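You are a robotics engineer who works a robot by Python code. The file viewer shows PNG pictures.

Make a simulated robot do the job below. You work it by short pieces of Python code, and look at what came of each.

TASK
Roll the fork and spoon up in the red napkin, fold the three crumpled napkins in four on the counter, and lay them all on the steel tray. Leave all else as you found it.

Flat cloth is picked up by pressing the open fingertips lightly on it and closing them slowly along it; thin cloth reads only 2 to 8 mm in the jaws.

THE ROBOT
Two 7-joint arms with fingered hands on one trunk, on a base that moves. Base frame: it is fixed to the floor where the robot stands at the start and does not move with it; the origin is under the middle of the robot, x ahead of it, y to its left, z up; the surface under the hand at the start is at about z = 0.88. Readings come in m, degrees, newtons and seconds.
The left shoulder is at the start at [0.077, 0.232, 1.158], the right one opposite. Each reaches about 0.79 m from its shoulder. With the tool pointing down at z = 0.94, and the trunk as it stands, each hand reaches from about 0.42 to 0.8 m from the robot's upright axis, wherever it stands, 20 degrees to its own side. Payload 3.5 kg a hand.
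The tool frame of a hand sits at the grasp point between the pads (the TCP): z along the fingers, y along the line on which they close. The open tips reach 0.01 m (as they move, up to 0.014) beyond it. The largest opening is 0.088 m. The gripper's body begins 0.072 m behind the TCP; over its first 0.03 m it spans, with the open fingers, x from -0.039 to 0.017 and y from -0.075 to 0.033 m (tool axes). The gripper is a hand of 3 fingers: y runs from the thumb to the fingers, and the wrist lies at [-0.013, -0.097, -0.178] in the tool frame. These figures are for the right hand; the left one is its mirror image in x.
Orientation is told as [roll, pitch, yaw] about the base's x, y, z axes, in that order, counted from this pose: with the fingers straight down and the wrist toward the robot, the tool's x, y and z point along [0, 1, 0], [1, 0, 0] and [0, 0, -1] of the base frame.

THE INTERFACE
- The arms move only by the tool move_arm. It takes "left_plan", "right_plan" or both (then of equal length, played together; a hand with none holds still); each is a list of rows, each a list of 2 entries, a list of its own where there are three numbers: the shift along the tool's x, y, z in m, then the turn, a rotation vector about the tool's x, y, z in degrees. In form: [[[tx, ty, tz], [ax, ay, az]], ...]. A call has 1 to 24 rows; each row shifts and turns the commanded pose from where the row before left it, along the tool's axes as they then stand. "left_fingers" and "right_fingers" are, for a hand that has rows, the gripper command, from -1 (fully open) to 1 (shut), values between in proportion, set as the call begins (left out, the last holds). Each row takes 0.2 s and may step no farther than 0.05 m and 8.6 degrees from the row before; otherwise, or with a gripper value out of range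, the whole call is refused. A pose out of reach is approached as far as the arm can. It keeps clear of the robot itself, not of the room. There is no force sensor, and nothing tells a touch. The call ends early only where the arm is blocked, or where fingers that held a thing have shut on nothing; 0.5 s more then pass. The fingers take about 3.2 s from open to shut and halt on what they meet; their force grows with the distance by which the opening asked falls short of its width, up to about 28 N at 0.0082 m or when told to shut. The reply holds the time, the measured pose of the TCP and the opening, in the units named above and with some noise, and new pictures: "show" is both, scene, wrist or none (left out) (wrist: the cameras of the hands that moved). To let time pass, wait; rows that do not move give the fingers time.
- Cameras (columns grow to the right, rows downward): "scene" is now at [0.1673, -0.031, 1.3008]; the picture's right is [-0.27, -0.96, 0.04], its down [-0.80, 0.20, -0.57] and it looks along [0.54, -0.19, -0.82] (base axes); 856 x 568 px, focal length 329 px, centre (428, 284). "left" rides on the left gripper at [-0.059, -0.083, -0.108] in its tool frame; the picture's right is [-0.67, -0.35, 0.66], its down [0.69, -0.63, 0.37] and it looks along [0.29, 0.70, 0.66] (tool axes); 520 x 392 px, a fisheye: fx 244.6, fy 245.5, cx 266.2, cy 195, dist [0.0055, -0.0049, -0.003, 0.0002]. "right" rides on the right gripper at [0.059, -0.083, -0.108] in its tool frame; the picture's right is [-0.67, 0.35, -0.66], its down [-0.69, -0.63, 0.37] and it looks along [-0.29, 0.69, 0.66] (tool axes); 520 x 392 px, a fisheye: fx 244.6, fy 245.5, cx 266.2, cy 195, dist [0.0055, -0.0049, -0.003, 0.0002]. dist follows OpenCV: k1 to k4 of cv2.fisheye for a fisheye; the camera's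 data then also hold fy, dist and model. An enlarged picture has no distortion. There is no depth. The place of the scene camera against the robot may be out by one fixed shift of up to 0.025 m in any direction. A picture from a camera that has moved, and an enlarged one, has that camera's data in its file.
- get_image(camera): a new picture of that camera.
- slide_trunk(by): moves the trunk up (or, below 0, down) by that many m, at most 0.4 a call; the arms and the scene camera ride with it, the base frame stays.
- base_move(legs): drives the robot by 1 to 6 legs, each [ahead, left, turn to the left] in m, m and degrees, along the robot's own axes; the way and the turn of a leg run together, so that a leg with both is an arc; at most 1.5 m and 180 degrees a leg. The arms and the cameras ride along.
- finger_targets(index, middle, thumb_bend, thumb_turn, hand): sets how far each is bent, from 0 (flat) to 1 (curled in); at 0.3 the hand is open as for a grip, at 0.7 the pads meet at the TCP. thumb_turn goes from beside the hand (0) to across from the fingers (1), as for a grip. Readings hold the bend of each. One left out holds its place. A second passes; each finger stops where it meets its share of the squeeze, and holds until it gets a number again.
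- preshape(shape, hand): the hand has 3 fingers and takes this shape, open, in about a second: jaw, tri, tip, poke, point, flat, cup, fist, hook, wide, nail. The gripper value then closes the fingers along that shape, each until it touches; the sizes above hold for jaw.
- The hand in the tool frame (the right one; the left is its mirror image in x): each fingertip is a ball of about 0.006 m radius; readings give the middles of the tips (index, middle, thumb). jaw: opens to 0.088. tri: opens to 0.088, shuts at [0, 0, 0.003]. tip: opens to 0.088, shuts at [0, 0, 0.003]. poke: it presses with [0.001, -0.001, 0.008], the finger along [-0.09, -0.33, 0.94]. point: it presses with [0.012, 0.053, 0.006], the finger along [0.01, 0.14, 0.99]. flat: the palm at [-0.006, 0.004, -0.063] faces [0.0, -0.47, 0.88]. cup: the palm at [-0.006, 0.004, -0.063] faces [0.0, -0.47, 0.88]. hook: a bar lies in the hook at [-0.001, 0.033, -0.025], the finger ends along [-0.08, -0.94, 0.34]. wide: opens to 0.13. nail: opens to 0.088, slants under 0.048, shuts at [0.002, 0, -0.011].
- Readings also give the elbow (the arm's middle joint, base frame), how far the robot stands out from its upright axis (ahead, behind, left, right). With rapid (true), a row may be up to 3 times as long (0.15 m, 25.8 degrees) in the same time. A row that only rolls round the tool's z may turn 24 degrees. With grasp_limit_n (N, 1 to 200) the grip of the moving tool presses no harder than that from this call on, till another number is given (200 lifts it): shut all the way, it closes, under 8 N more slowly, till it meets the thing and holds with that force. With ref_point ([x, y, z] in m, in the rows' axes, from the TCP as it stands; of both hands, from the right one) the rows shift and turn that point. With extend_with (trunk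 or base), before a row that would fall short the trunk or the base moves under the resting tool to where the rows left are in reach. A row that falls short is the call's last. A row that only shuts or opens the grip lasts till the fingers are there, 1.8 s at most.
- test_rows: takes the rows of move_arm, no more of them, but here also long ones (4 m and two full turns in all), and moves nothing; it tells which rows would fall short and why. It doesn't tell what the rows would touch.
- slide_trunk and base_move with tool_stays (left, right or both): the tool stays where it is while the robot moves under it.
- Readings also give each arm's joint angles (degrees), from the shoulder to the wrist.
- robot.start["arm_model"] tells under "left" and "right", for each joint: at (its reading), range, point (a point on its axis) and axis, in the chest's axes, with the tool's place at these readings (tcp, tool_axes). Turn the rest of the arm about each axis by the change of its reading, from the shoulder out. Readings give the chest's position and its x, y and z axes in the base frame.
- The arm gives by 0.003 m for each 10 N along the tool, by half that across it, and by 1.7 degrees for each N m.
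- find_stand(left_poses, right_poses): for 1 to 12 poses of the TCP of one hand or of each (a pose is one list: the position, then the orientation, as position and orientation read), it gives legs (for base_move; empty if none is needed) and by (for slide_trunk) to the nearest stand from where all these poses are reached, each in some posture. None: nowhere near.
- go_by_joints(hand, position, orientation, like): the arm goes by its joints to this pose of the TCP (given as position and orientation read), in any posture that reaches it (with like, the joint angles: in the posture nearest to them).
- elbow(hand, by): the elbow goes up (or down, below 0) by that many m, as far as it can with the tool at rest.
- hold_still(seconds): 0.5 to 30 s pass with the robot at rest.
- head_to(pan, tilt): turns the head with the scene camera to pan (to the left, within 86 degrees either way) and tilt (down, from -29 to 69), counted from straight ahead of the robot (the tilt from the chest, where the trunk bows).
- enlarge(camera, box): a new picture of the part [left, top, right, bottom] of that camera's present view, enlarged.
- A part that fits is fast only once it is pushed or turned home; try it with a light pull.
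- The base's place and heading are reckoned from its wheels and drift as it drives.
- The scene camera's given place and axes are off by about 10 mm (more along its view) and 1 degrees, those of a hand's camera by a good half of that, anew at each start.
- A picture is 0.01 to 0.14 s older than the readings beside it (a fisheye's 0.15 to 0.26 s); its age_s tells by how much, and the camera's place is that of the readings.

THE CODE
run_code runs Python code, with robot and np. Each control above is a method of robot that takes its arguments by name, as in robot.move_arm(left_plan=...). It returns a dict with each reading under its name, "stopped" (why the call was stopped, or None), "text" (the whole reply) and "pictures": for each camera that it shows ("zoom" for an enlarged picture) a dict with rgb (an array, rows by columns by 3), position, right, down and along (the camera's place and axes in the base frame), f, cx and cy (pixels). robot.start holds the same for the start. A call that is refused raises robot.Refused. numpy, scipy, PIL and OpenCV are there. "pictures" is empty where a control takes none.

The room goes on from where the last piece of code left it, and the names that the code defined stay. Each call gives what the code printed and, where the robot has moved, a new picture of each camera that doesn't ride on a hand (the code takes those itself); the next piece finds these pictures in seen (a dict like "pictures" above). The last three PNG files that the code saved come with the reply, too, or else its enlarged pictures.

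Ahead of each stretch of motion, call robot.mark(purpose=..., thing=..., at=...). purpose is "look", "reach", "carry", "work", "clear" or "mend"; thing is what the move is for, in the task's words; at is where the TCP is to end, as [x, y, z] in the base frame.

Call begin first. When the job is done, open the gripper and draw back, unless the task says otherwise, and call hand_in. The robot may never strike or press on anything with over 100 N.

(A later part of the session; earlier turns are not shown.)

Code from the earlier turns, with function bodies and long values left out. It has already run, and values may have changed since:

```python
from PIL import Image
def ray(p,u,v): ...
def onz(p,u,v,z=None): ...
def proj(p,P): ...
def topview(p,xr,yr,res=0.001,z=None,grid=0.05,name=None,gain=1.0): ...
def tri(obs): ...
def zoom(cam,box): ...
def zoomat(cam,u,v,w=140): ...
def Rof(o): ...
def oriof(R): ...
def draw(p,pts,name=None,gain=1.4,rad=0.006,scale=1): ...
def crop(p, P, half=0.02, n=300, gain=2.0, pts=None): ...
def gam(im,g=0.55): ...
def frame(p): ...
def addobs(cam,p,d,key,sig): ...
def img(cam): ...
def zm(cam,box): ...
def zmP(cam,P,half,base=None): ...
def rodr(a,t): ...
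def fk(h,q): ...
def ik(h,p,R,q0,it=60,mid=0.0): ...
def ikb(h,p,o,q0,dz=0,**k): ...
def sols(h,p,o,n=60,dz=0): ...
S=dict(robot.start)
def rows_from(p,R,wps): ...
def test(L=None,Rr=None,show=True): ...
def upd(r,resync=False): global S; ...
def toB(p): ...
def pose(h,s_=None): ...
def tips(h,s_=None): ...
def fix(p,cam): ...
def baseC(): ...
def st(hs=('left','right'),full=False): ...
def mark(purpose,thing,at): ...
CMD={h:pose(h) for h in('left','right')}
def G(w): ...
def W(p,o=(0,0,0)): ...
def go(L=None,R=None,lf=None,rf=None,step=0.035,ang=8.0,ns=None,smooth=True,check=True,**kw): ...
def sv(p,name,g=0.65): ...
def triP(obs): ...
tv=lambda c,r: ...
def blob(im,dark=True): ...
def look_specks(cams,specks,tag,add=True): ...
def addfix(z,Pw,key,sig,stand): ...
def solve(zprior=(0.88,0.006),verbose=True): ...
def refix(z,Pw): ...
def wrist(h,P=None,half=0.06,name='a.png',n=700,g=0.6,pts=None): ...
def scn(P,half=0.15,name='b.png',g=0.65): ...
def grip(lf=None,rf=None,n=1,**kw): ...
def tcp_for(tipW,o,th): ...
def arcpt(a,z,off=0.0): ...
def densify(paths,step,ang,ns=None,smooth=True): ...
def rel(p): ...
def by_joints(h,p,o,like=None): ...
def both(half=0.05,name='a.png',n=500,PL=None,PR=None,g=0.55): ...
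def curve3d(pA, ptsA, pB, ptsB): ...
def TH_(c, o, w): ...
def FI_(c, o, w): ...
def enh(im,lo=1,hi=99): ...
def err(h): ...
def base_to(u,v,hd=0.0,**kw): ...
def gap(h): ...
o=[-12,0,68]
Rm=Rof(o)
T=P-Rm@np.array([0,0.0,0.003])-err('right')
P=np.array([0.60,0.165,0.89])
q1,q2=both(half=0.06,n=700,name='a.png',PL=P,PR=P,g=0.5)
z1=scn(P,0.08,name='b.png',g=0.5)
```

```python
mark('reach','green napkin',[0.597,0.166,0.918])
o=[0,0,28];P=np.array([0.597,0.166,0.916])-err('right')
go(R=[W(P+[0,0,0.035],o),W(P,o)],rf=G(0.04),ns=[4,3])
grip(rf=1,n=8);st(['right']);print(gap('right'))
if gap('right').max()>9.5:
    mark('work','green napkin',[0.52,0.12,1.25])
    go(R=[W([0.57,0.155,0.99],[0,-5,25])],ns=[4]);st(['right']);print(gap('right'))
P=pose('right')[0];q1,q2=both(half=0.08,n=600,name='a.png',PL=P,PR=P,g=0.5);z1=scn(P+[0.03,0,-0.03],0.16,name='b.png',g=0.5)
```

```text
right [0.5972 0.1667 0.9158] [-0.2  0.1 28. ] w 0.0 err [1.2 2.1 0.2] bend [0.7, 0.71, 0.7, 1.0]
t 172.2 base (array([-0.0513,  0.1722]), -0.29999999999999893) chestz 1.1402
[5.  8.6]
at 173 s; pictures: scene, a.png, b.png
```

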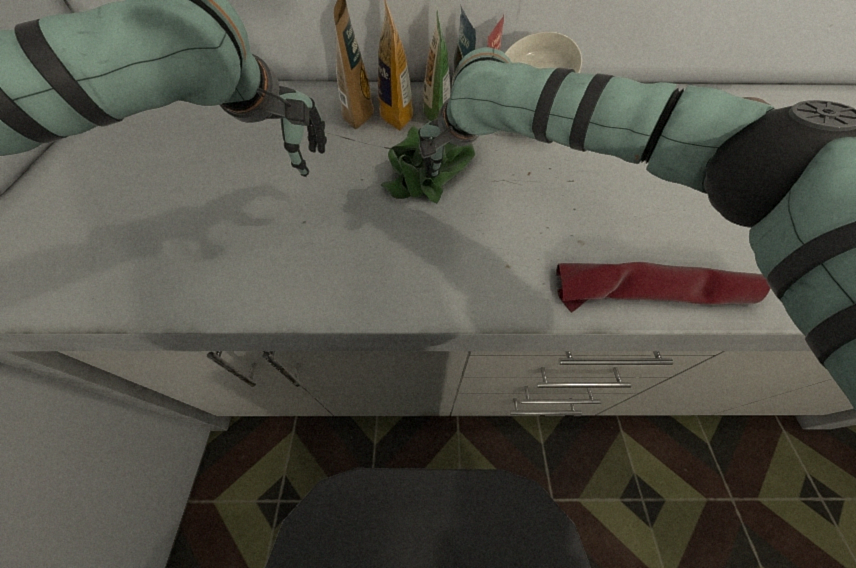

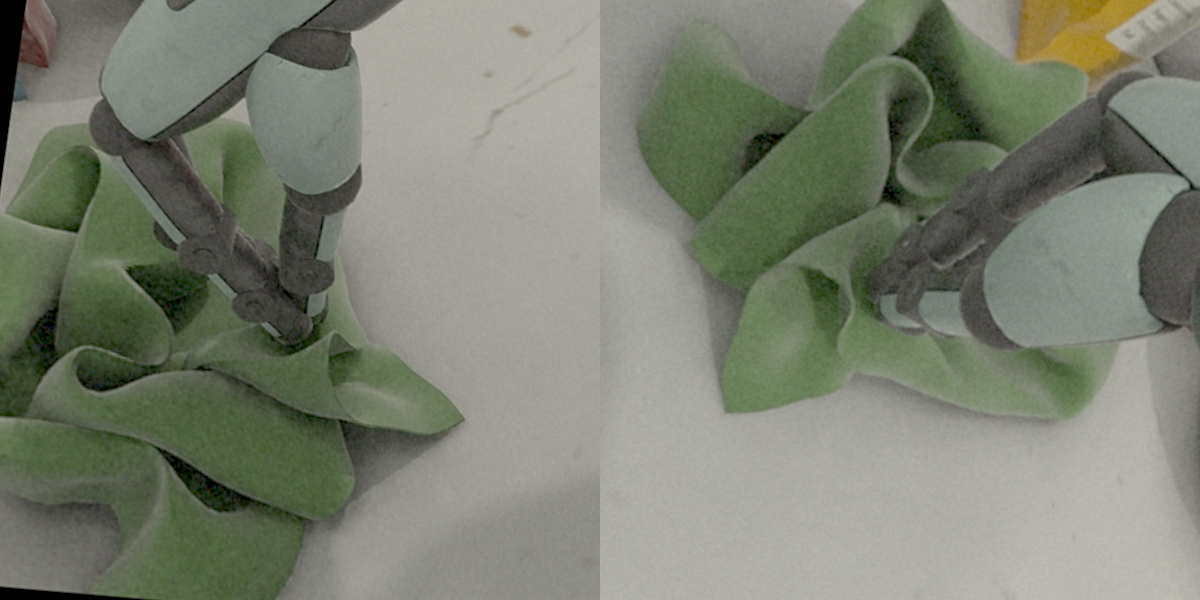

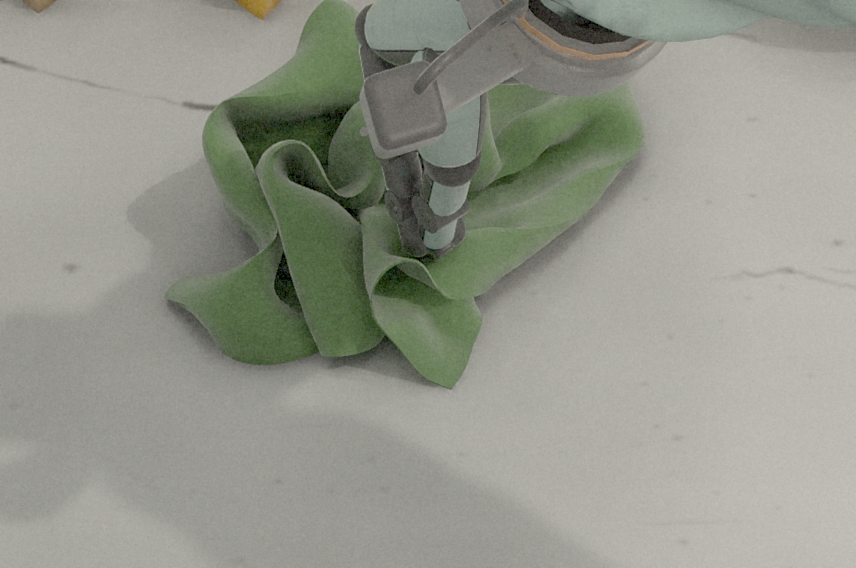

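```python
for n,a,b,c in[('A',(465,419),(125,412),(452,389)),('r',(372,342),(255,372),(480,312)),('l',(340,415),(150,290),(372,300))]: print(n,*tri([(q1,*a),(q2,*b),(z1,*c)]))
print(curve3d(q2,[(124,380),(130,350),(142,315)],z1,[(452,389),(415,368),(390,342),(373,310)]))
print(curve3d(q2,[(160,409),(200,402),(235,392)],z1,[(452,389),(468,360),(482,318),(476,298)]))
P=np.array([0.565,0.165,0.885]);q1,q2=both(half=0.05,n=600,name='b.png',PL=P,PR=P,g=0.5)
Image.fromarray(np.hstack([topview(q,(0.52,0.62),(0.11,0.23),0.0002,gain=1.6,z=0.885,grid=0.02) for q in(q2,z1)])).save('a.png')
```

```text
A [0.5557 0.1595 0.8815] [0.0003 0.0002 0.0001]
r [0.5951 0.1493 0.8842] [0.0013 0.0025 0.0012]
l [0.5671 0.1875 0.9076] [0.0025 0.0047 0.0028]
[[0.5576 0.1675 0.8857 0.    ]
 [0.5625 0.1736 0.8862 0.    ]
 [0.5672 0.1805 0.8912 0.    ]]
[[0.5648 0.1556 0.8824 0.    ]
 [0.5753 0.1517 0.8849 0.    ]
 [0.5868 0.1487 0.8859 0.    ]]
at 176 s; pictures: b.png, a.png
```

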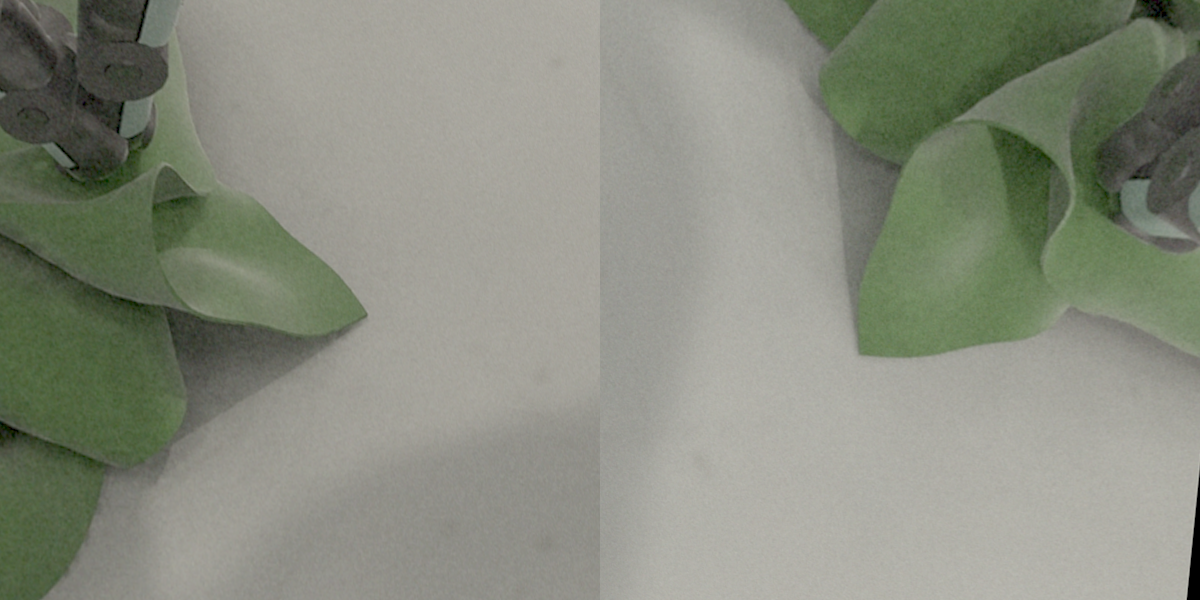

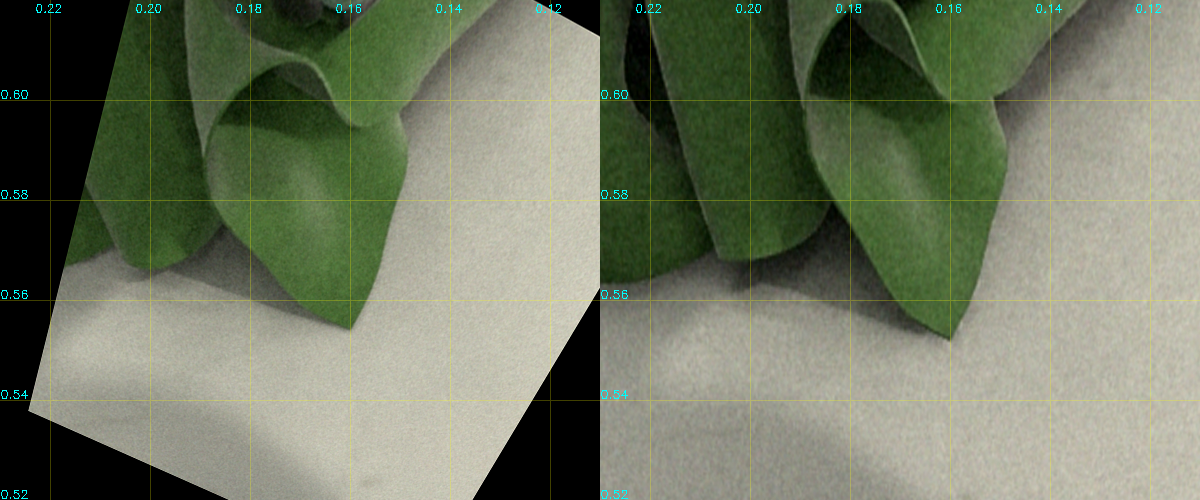

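```python
mark('reach','green napkin, front corner',[0.567,0.166,0.891])
o=[8,0,-55];w=0.024;Rm=Rof(o);Fc=np.array([0.5715,0.1605,0.8868])
eL=err('left');Tp=FI_(Fc,o,w)[0]-eL
go(L=[W([0.52,0.31,0.99],[0,0,-25]),W([0.535,0.22,0.94],[6,0,-48]),W(Tp+[-0.008,0,0.018],o)],R=[W([0.585,0.15,0.975],[0,0,28]),W([0.53,0.04,1.0],[0,0,22]),W([0.50,0.0,1.0],[0,0,20])],lf=G(w),rf=G(0.04),ns=[3,4,2]);st();print(tips('left'))
P=np.array([0.567,0.168,0.887]);q1,q2=both(half=0.05,n=600,name='b.png',PL=P,PR=P,g=0.5)
Image.fromarray(np.hstack([topview(q,(0.52,0.62),(0.11,0.23),0.0002,gain=1.6,z=0.885,grid=0.02) for q in(q1,q2)])).save('a.png')
```

```text
left [0.553  0.1735 0.9083] [  8.2  -0.1 -54.7] w 0.022 err [ 0.6  1.2 -0.3] bend [0.59, 0.58, 0.6, 1.0]
right [0.5014 0.0014 1.0001] [ 0.   0.1 19.9] w 0.0396 err [1.4 1.4 0.1] bend [0.52, 0.52, 0.51, 1.0]
t 178.8 base (array([-0.0513,  0.1722]), -0.29999999999999893) chestz 1.1392
[[0.5604 0.1565 0.9034]
 [0.5712 0.1642 0.9057]
 [0.5416 0.189  0.9056]]
at 179 s; pictures: scene, b.png, a.png
```

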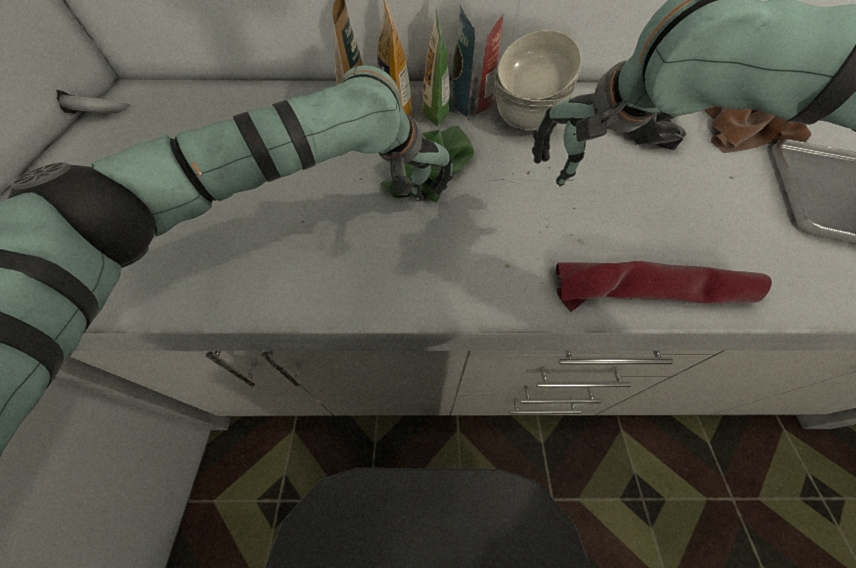

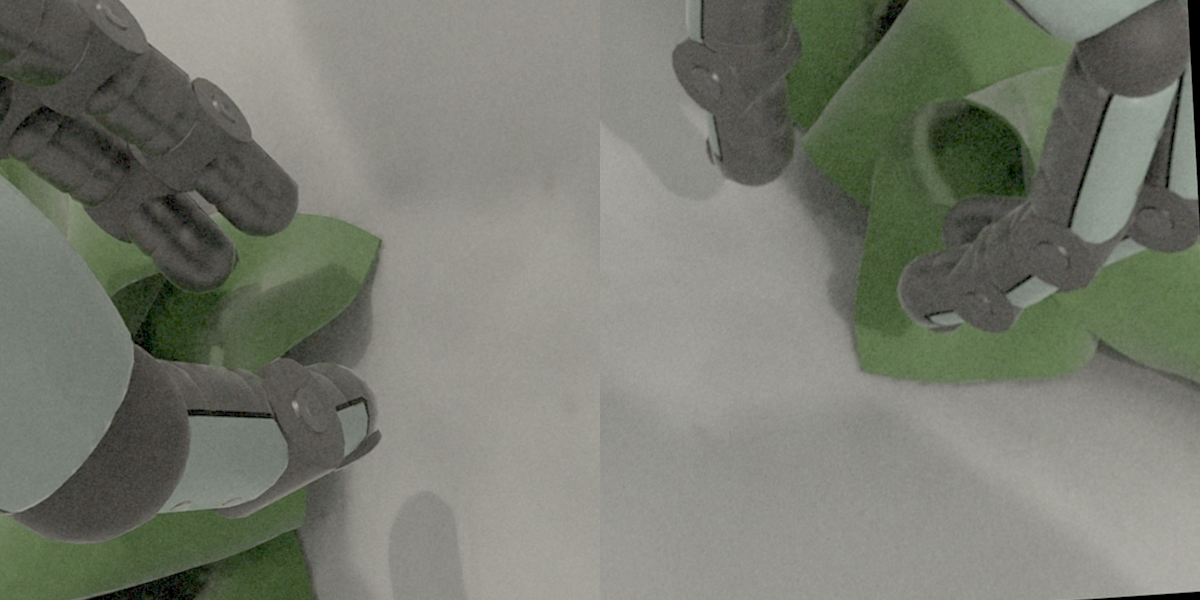

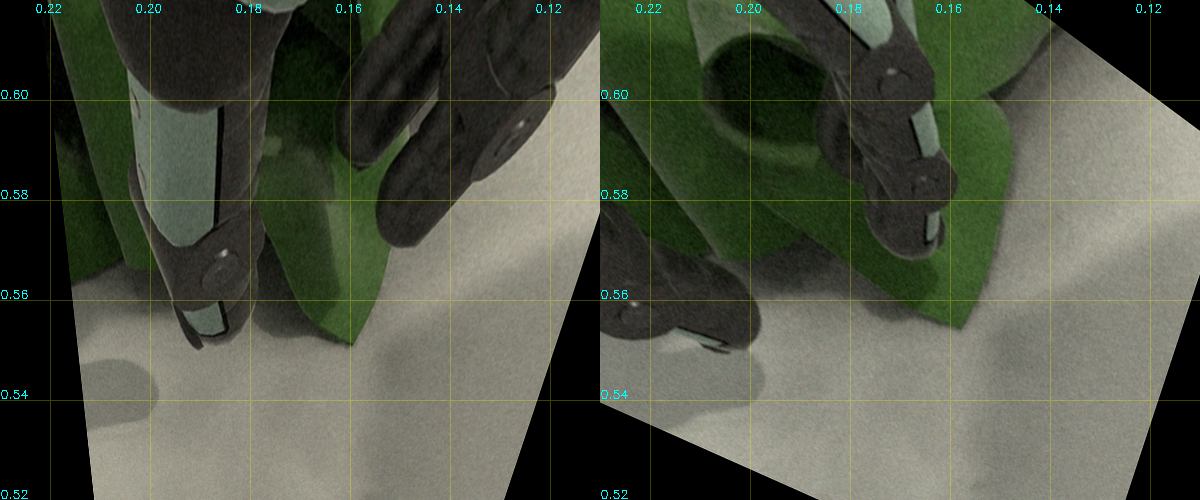

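```python
o=[4,0,-58];Rm=Rof(o);Fc=np.array([0.5745,0.161,0.8866]);Tp=FI_(Fc,o,0.022)[0]-err('left')
go(L=[W(Tp,o)],ns=[4],grasp_limit_n=15);st(['left']);print(tips('left'))
q1,q2=both(half=0.04,n=600,name='a.png',PL=P,PR=P,g=0.5)
go(L=[W(Tp+Rm[:,1]*0.011,o)]*2,lf=1,ns=[4,2],smooth=False);st(['left']);print(tips('left'),gap('left'))
q1,q2=both(half=0.04,n=600,name='b.png',PL=P,PR=P,g=0.5)
```

```text
left [0.5655 0.1753 0.8907] [  3.8  -0.3 -58. ] w 0.022 err [0.9 1.  0.8] bend [0.6, 0.58, 0.6, 1.0]
t 180.1 base (array([-0.0513,  0.1722]), -0.29999999999999893) chestz 1.1392
[[0.5706 0.1584 0.8874]
 [0.5829 0.1649 0.8874]
 [0.5548 0.1914 0.888 ]]
left [0.5716 0.1664 0.8903] [  3.8  -0.2 -57.9] w 0.0 err [1.2 1.4 0.4] bend [0.71, 0.72, 0.32, 1.0]
t 181.8 base (array([-0.0513,  0.1722]), -0.29999999999999893) chestz 1.1391
[[0.5666 0.1619 0.8871]
 [0.5768 0.1725 0.8886]
 [0.5709 0.1679 0.8876]] [7.4 7.6]
at 182 s; pictures: scene, a.png, b.png
```

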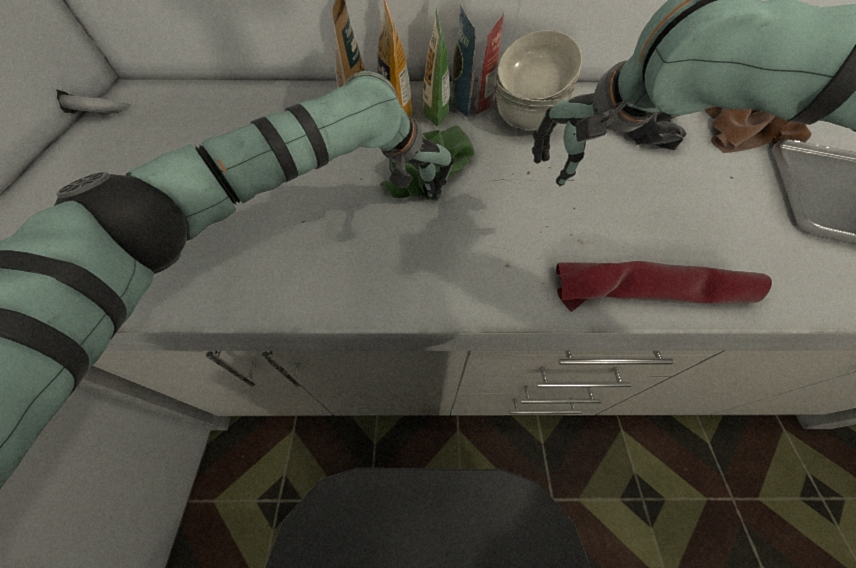

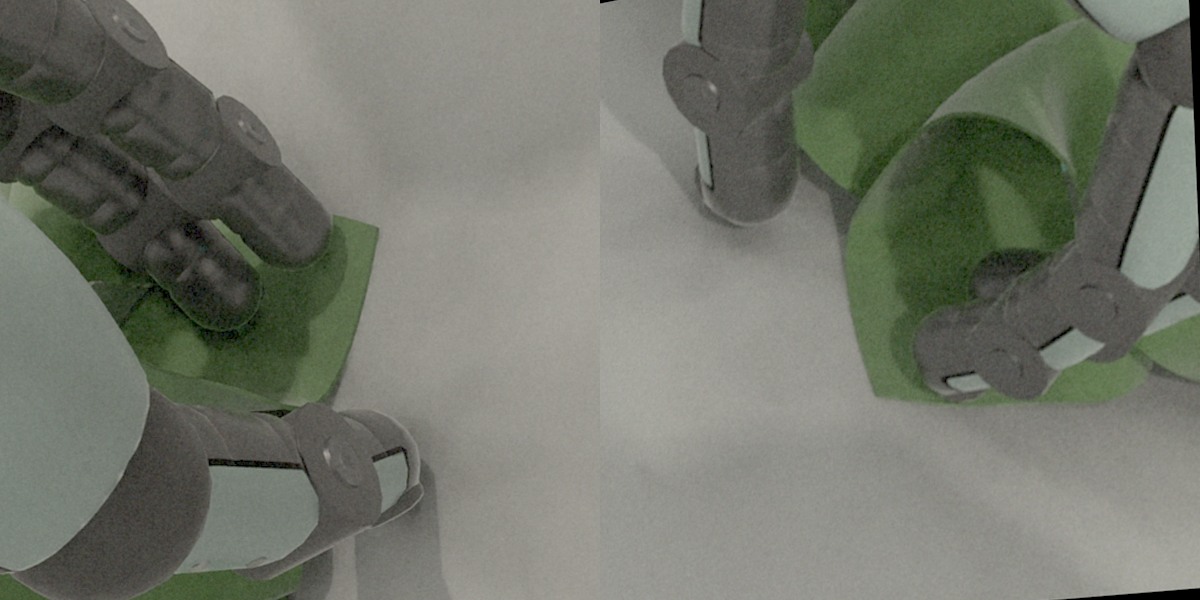

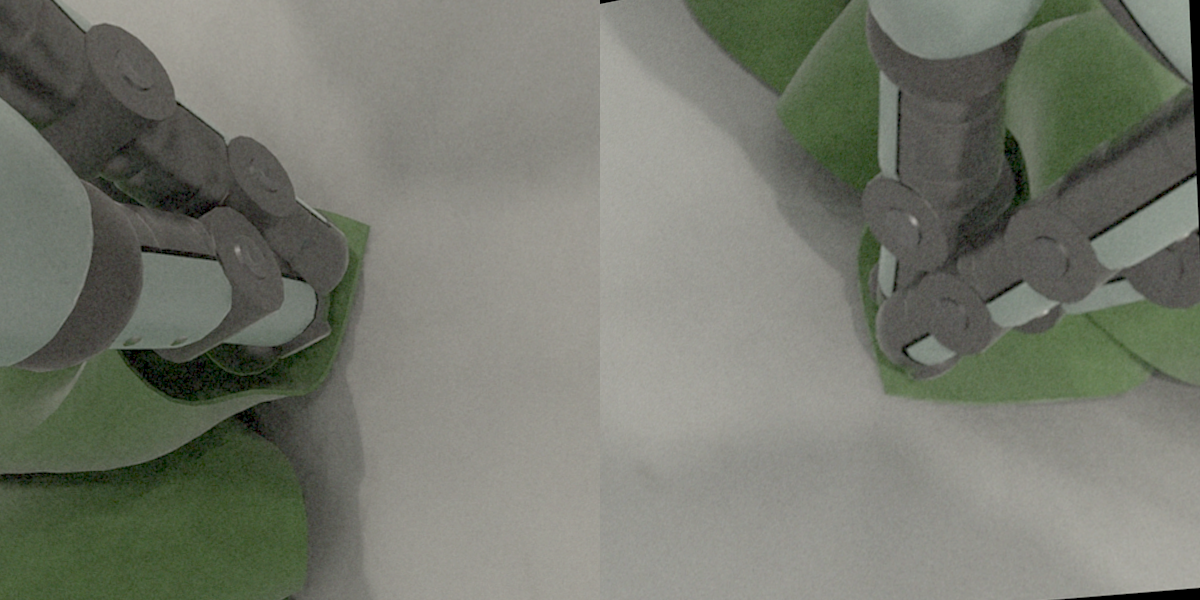

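```python
mark('work','green napkin, front corner',[0.475,0.15,0.889])
p=CMD['left'][0].copy();p[2]=0.8885
go(L=[W(p,[0,0,-58]),W(p+[-0.095,-0.012,0],[0,0,-55])],ns=[1,7]);st(['left'])
mark('reach','green napkin, front corner',[0.48,0.16,0.891])
go(L=[W(p+[-0.095,-0.012,0.02],[0,0,-52]),W(p+[-0.09,-0.005,0.04],[0,0,-45])],ns=[1,1]);
grip(lf=G(0.04),n=1);st(['left'])
P=np.array([0.50,0.16,0.887]);q1,q2=both(half=0.09,n=600,name='b.png',PL=P,PR=P,g=0.5);z1=scn([0.57,0.17,0.89],0.17,name='c.png',g=0.55)
Image.fromarray(np.hstack([topview(q,(0.43,0.60),(0.07,0.25),0.0003,gain=1.6,z=0.884,grid=0.02) for q in(q1,q2)])).save('a.png')
```

```text
left [0.4769 0.1543 0.8902] [  0.3  -0.3 -54.8] w 0.0 err [1.5 1.4 1.7] bend [0.7, 0.72, 0.32, 1.0]
t 183.9 base (array([-0.0513,  0.1722]), -0.29999999999999893) chestz 1.1392
left [0.4811 0.1613 0.9283] [  0.1  -0.1 -44.9] w 0.0388 err [ 0.6  1.3 -0.2] bend [0.52, 0.52, 0.52, 1.0]
t 186.2 base (array([-0.0513,  0.1722]), -0.29999999999999893) chestz 1.1398
at 186 s; pictures: scene, b.png, c.png, a.png
```

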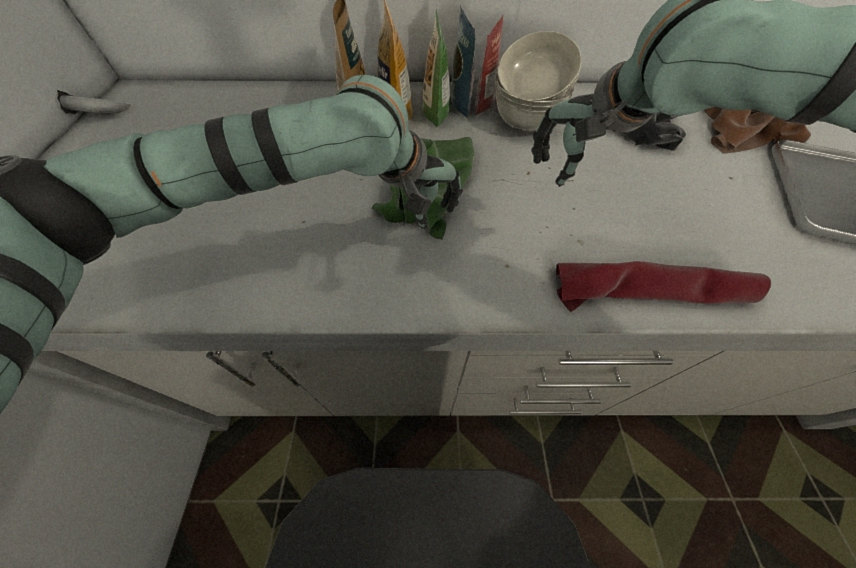

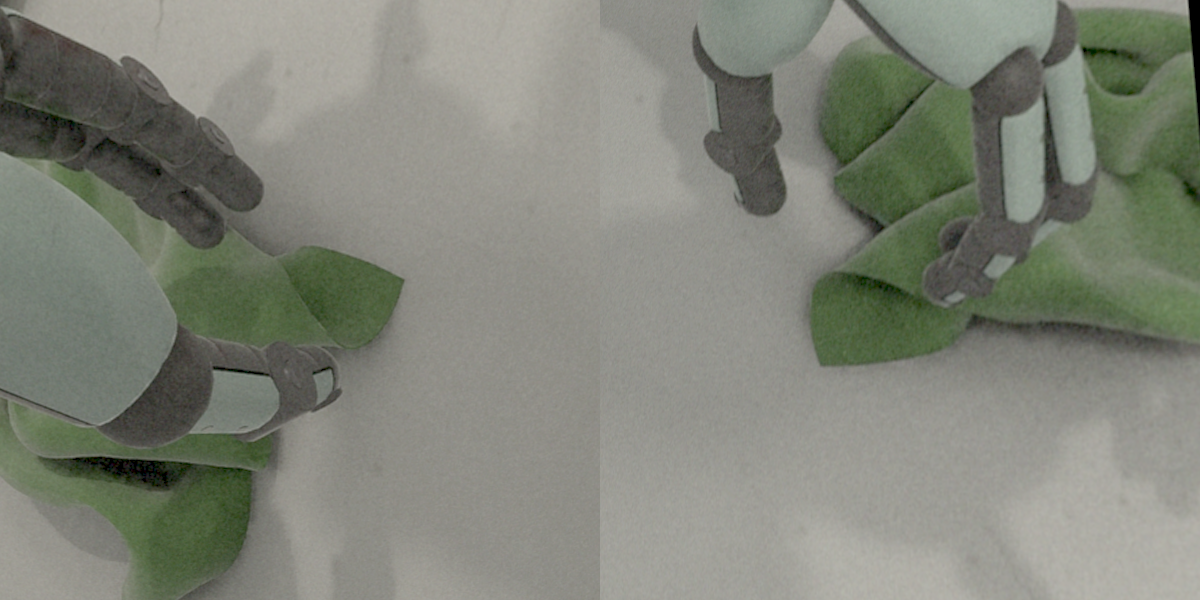

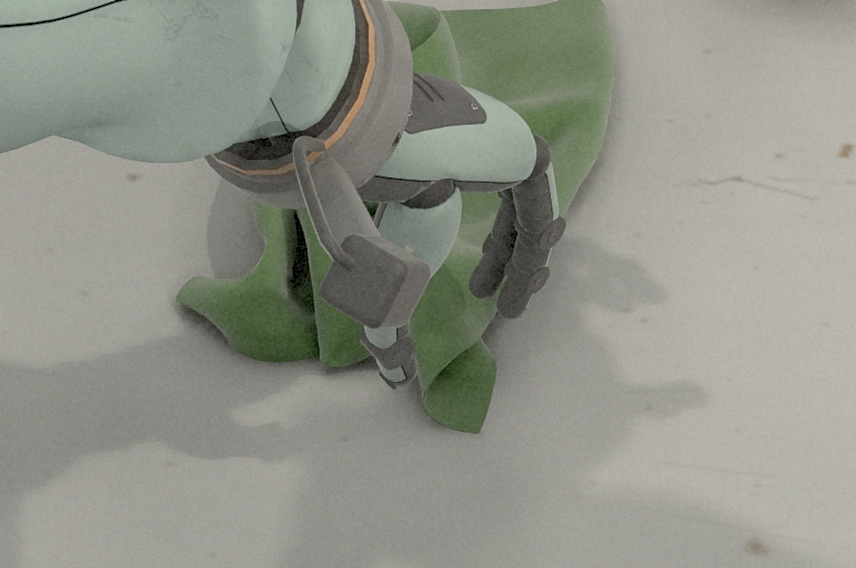

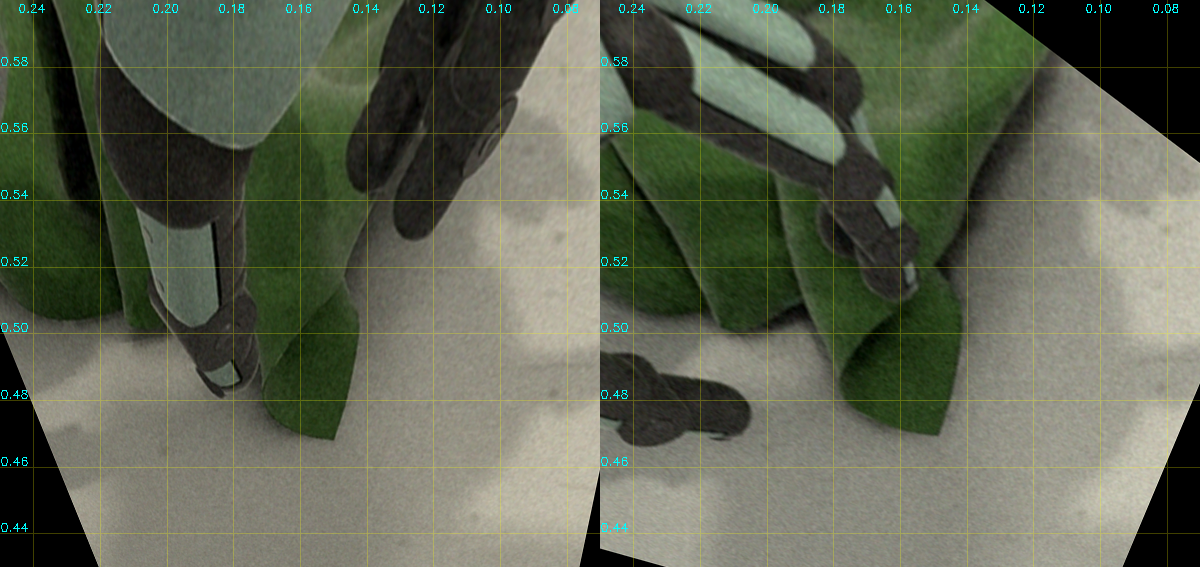

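```python
o=[0,0,-76];Rm=Rof(o);Tp=np.array([0.497,0.163,0.8897])-err('left')
go(L=[W(Tp+[0,0,0.02],o),W(Tp,o)],lf=G(0.04),ns=[4,3]);st(['left']);print(tips('left'))
P=np.array([0.497,0.16,0.89]);q1,q2=both(half=0.05,n=600,name='a.png',PL=P,PR=P,g=0.5)
grip(lf=1,n=8);st(['left']);print(tips('left'),gap('left'))
q1,q2=both(half=0.05,n=600,name='b.png',PL=P,PR=P,g=0.5)
```

```text
left [0.4973 0.163  0.8898] [ -0.2  -0.1 -75.8] w 0.0392 err [ 0.9  1.3 -0.1] bend [0.52, 0.52, 0.52, 1.0]
t 188.0 base (array([-0.0513,  0.1722]), -0.29999999999999893) chestz 1.1398
[[0.4988 0.1363 0.8871]
 [0.512  0.1408 0.8865]
 [0.4919 0.189  0.8868]]
left [0.4974 0.1631 0.8903] [ -0.2  -0.2 -75.8] w 0.0 err [1.  1.5 0.4] bend [0.71, 0.72, 0.7, 1.0]
t 191.5 base (array([-0.0513,  0.1722]), -0.29999999999999893) chestz 1.1398
[[0.4921 0.1612 0.8875]
 [0.506  0.1661 0.8869]
 [0.4968 0.1697 0.8872]] [9.8 9.8]
at 192 s; pictures: scene, a.png, b.png
```

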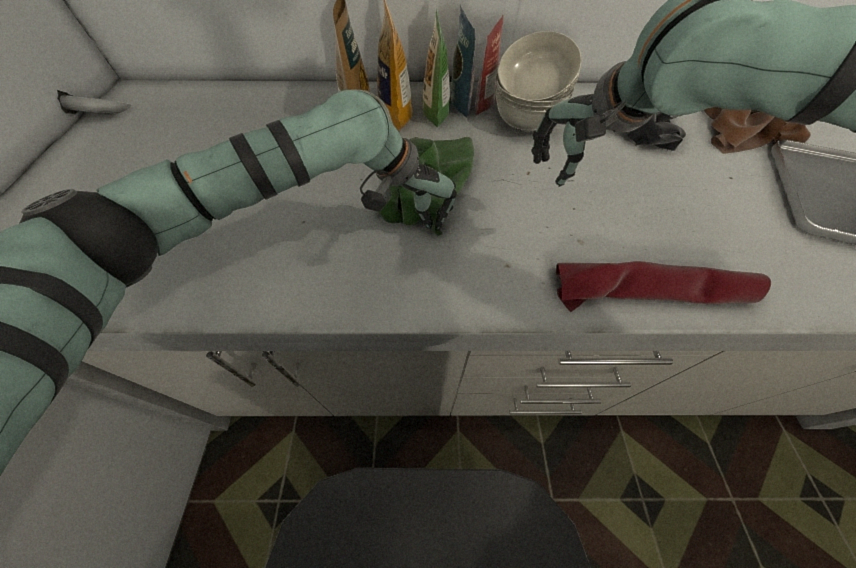

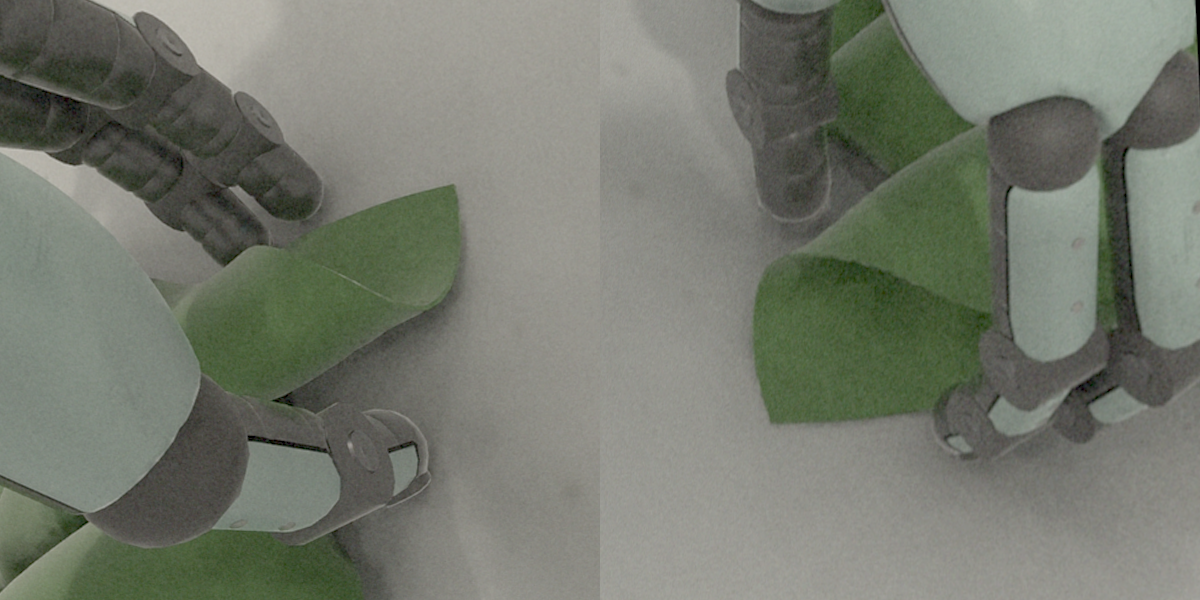

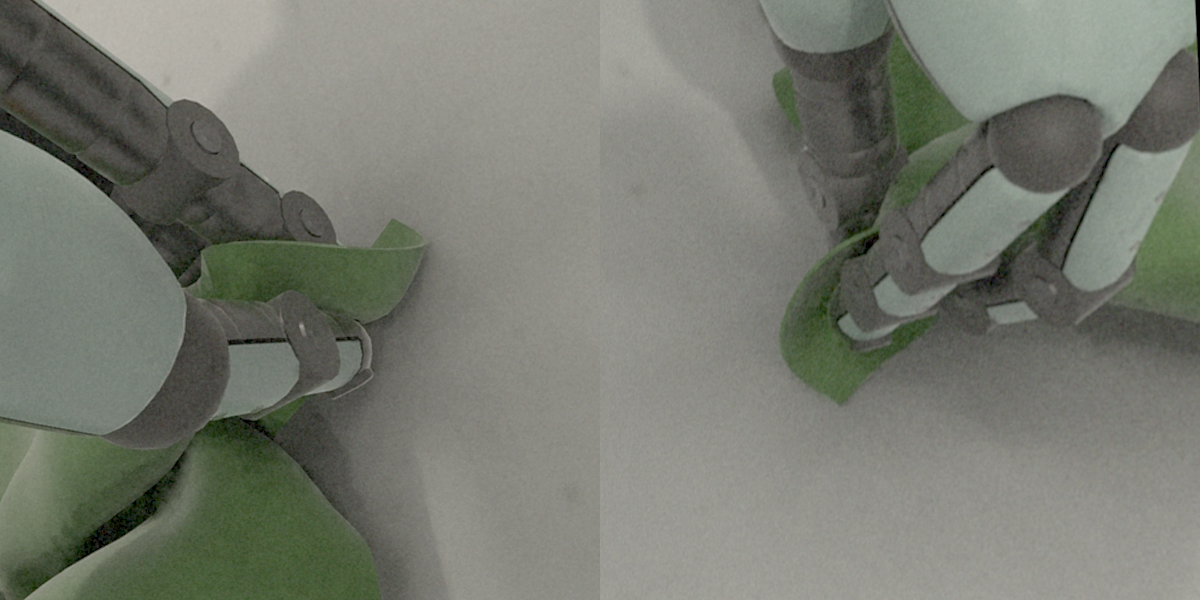

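```python
mark('work','green napkin',[0.50,0.26,1.27])
go(L=[W([0.505,0.17,0.95],[0,-3,-70])],ns=[3]);print(gap('left'))
if gap('left').max()>9:
    go(L=[W([0.53,0.21,1.10],[0,-12,-55]),W([0.50,0.26,1.27],[0,-25,-40])],step=0.03)
    upd(robot.hold_still(seconds=0.8))
st();print(gap('left'))
ps=img('scene');z1=zm('scene',[180,0,560,300]);sv(z1,'b.png',0.55)
pr=img('right');sv(draw(pr,[],gain=1,scale=2),'a.png',0.55)
```

```text
[9.8 9.7]
left [0.5005 0.2627 1.2693] [ -0.1 -25.2 -39.9] w 0.0 err [ 0.5  2.7 -0.7] bend [0.71, 0.72, 0.7, 1.0]
right [0.5016 0.0026 1.0004] [ 0.   0.1 19.9] w 0.0396 err [1.6 2.6 0.4] bend [0.52, 0.52, 0.51, 1.0]
t 196.4 base (array([-0.0513,  0.1722]), -0.29999999999999893) chestz 1.1398
[9.8 9.5]
at 197 s; pictures: scene, b.png, a.png
```

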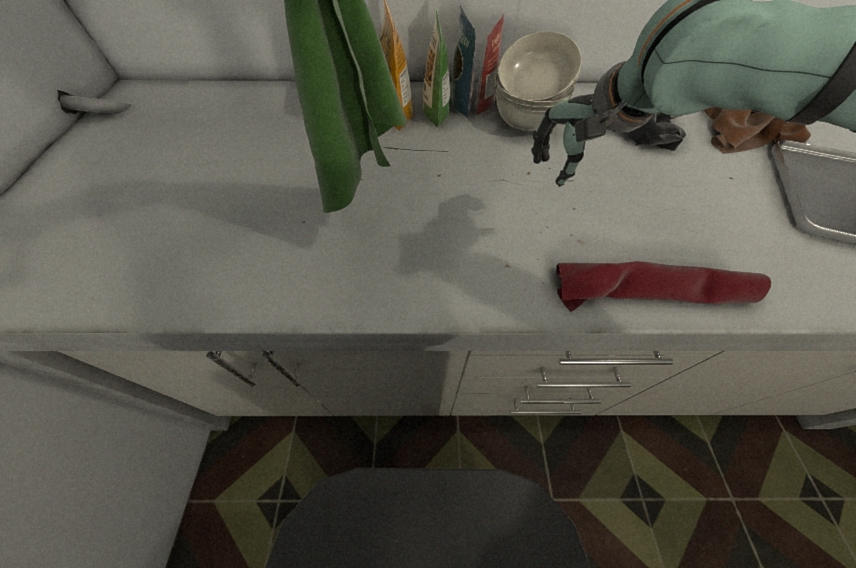

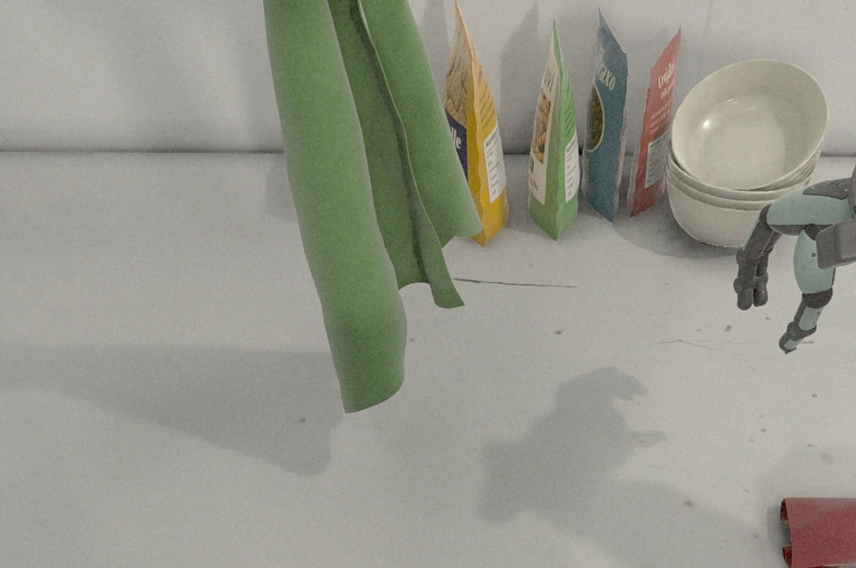

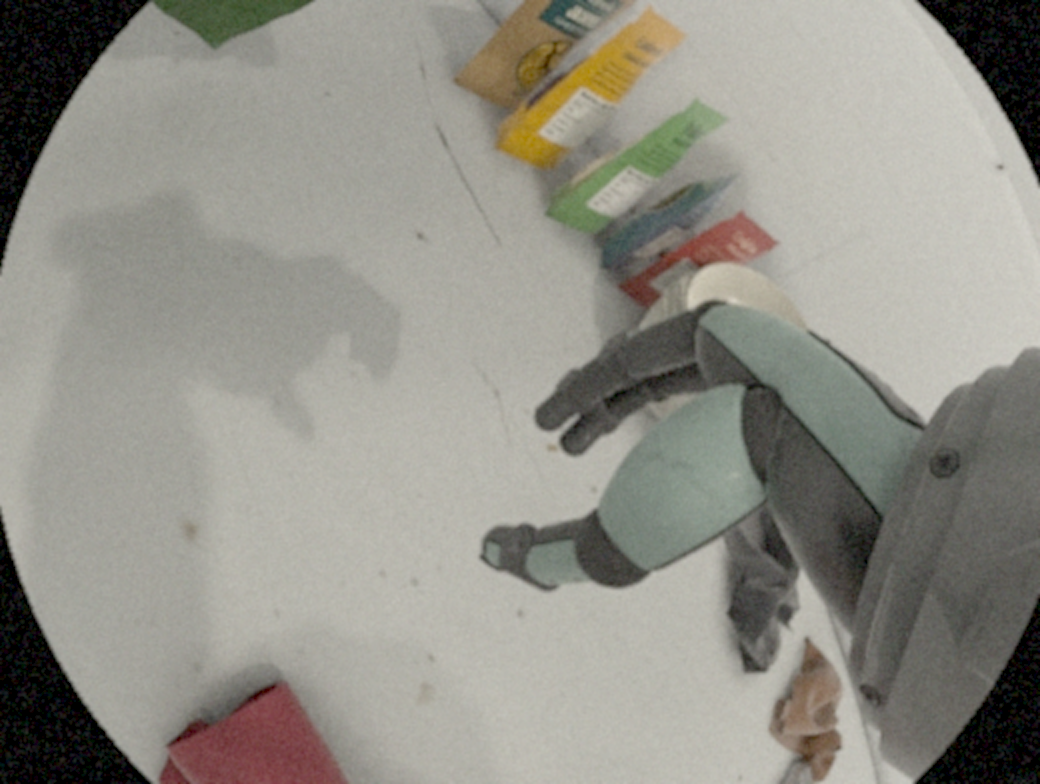

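```python
mark('look','green napkin',[0.50,0.26,1.27])
upd(robot.head_to(pan=0,tilt=30))
ps=img('scene');zs=zm('scene',[220,0,500,340]);sv(zs,'b.png',0.55)
pl=img('left');sv(draw(pl,[],gain=1,scale=2),'a.png',0.55)
```

```text
at 199 s; pictures: scene, b.png, a.png
```

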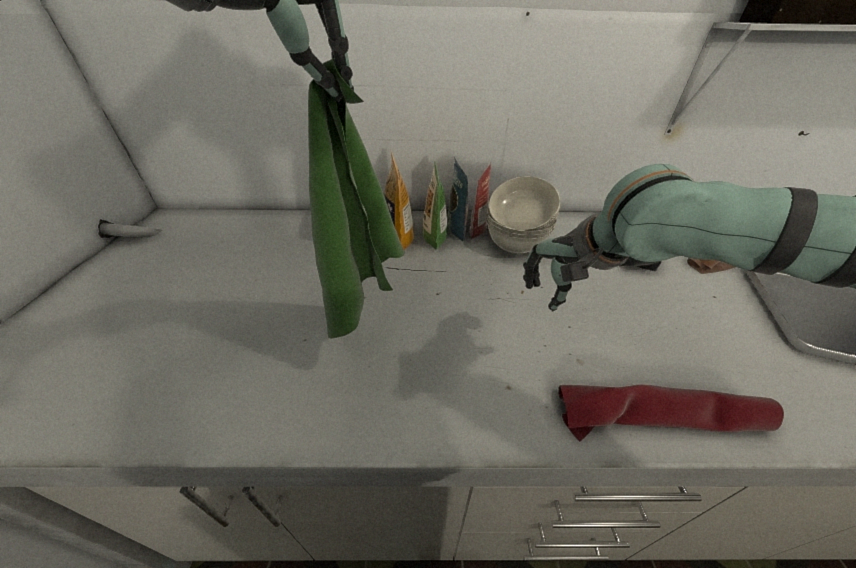

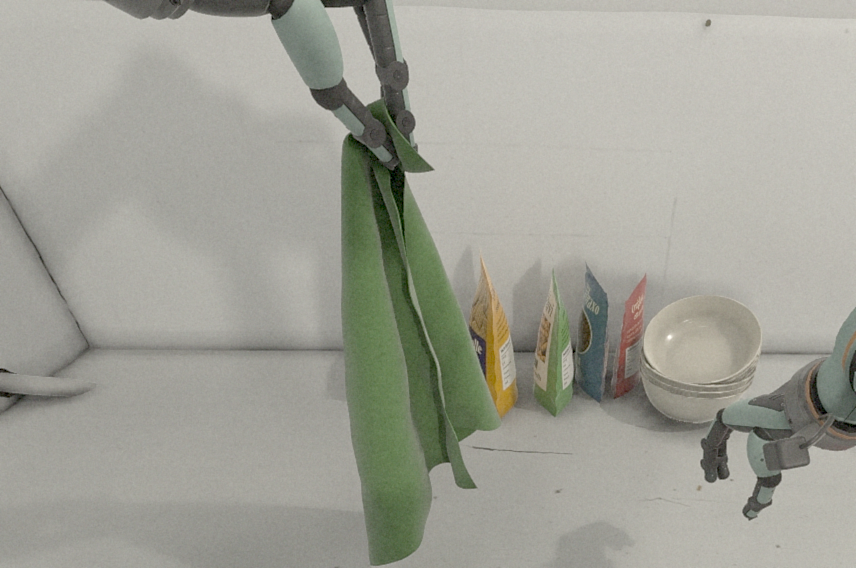

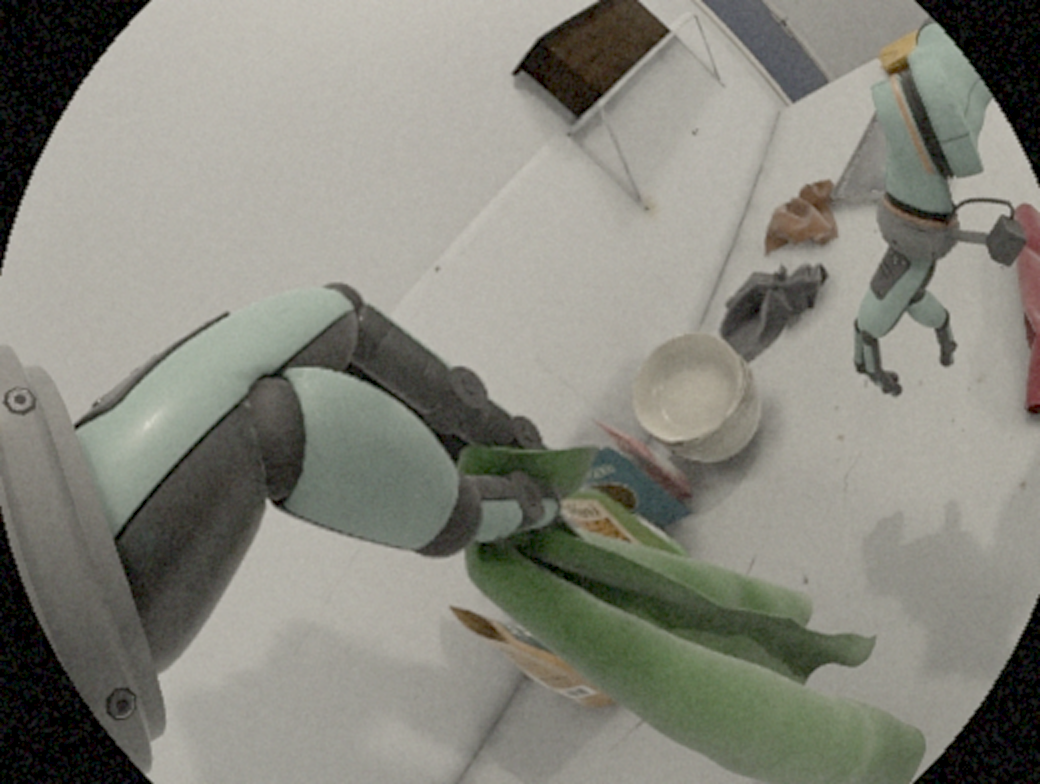

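```python
B,e=tri([(zs,476,488),(pl,437.3,318.3)]);print(B,e)
q1,_=wrist('left',P=B+[0,0.01,0.02],half=0.07,name=None,n=650);z1=crop(zmP('scene',B+[0,0.01,0.02],0.09),B+[0,0.01,0.02],0.07,650)
sv(np.hstack([q1['rgb'],z1['rgb']]),'a.png',0.5)
print('low',tri([(zs,371,564),(pr,108,22)]), 'other',tri([(zs,500,427),(pl,405.5,302)]))
print('shelf',tri([(ps,713,25),(pl,285,66)]),tri([(ps,669,133),(pl,321,101)]))
```

```text
[0.4842 0.2289 1.0207] [0.0016 0.0016]
low (array([0.5268, 0.3562, 0.8835]), array([0.0081, 0.0081])) other (array([0.5271, 0.2159, 1.0494]), array([0.005, 0.005]))
shelf (array([ 0.9661, -0.3825,  1.3104]), array([0., 0.])) (array([ 0.9871, -0.4065,  1.1129]), array([0.0089, 0.0089]))
at 201 s; pictures: a.png
```

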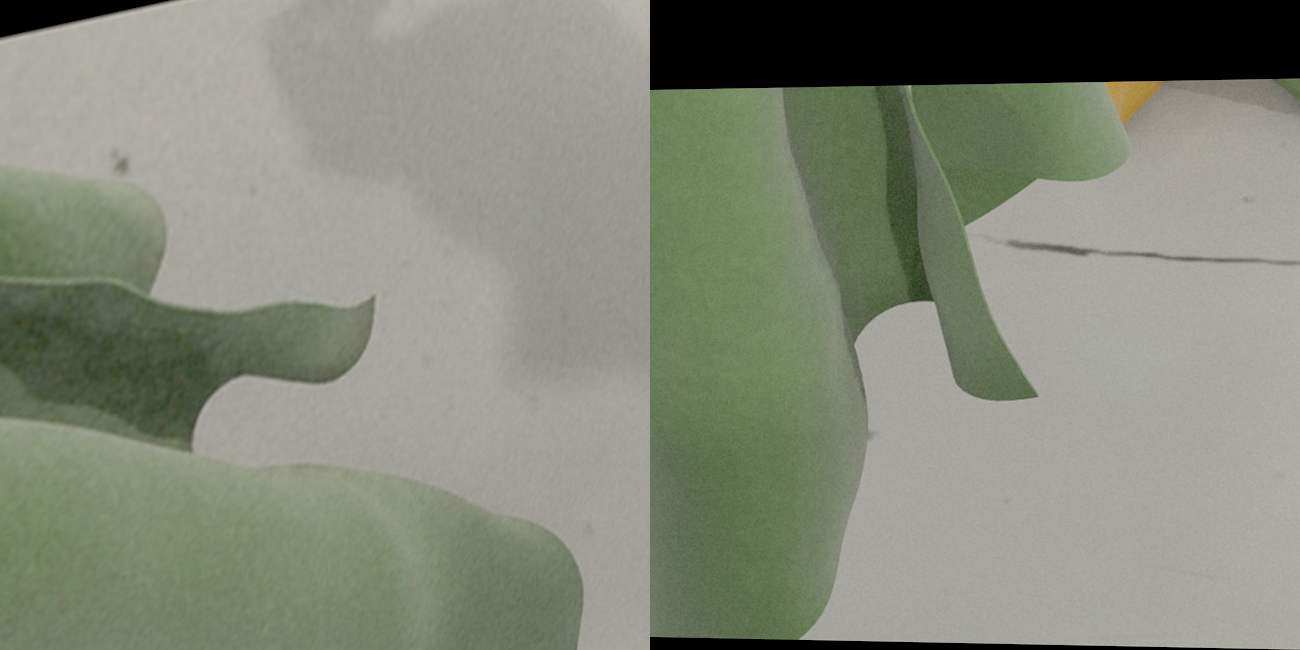

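```python
print(st('LR',True) if False else '')
```

```text
at 201 s; pictures: none, as the robot has not moved
```

```python
p=img('scene');Image.fromarray(gam(p['rgb'],0.7)).resize((1284,852),Image.LANCZOS).save('a.png')
z1=scn([0.5,0.27,1.08],0.25,'b.png')
pl=img('left');pr=img('right')
Image.fromarray(gam(np.hstack([pl['rgb'],pr['rgb']]),0.6)).resize((1560,588),Image.LANCZOS).save('c.png')
print(pose('left')[0],pose('right')[0],gap('left'),B)
```

```text
[0.5004 0.2627 1.2694] [0.5015 0.0026 1.0004] [9.8 9.5] [0.4842 0.2289 1.0207]
at 201 s; pictures: a.png, b.png, c.png
```

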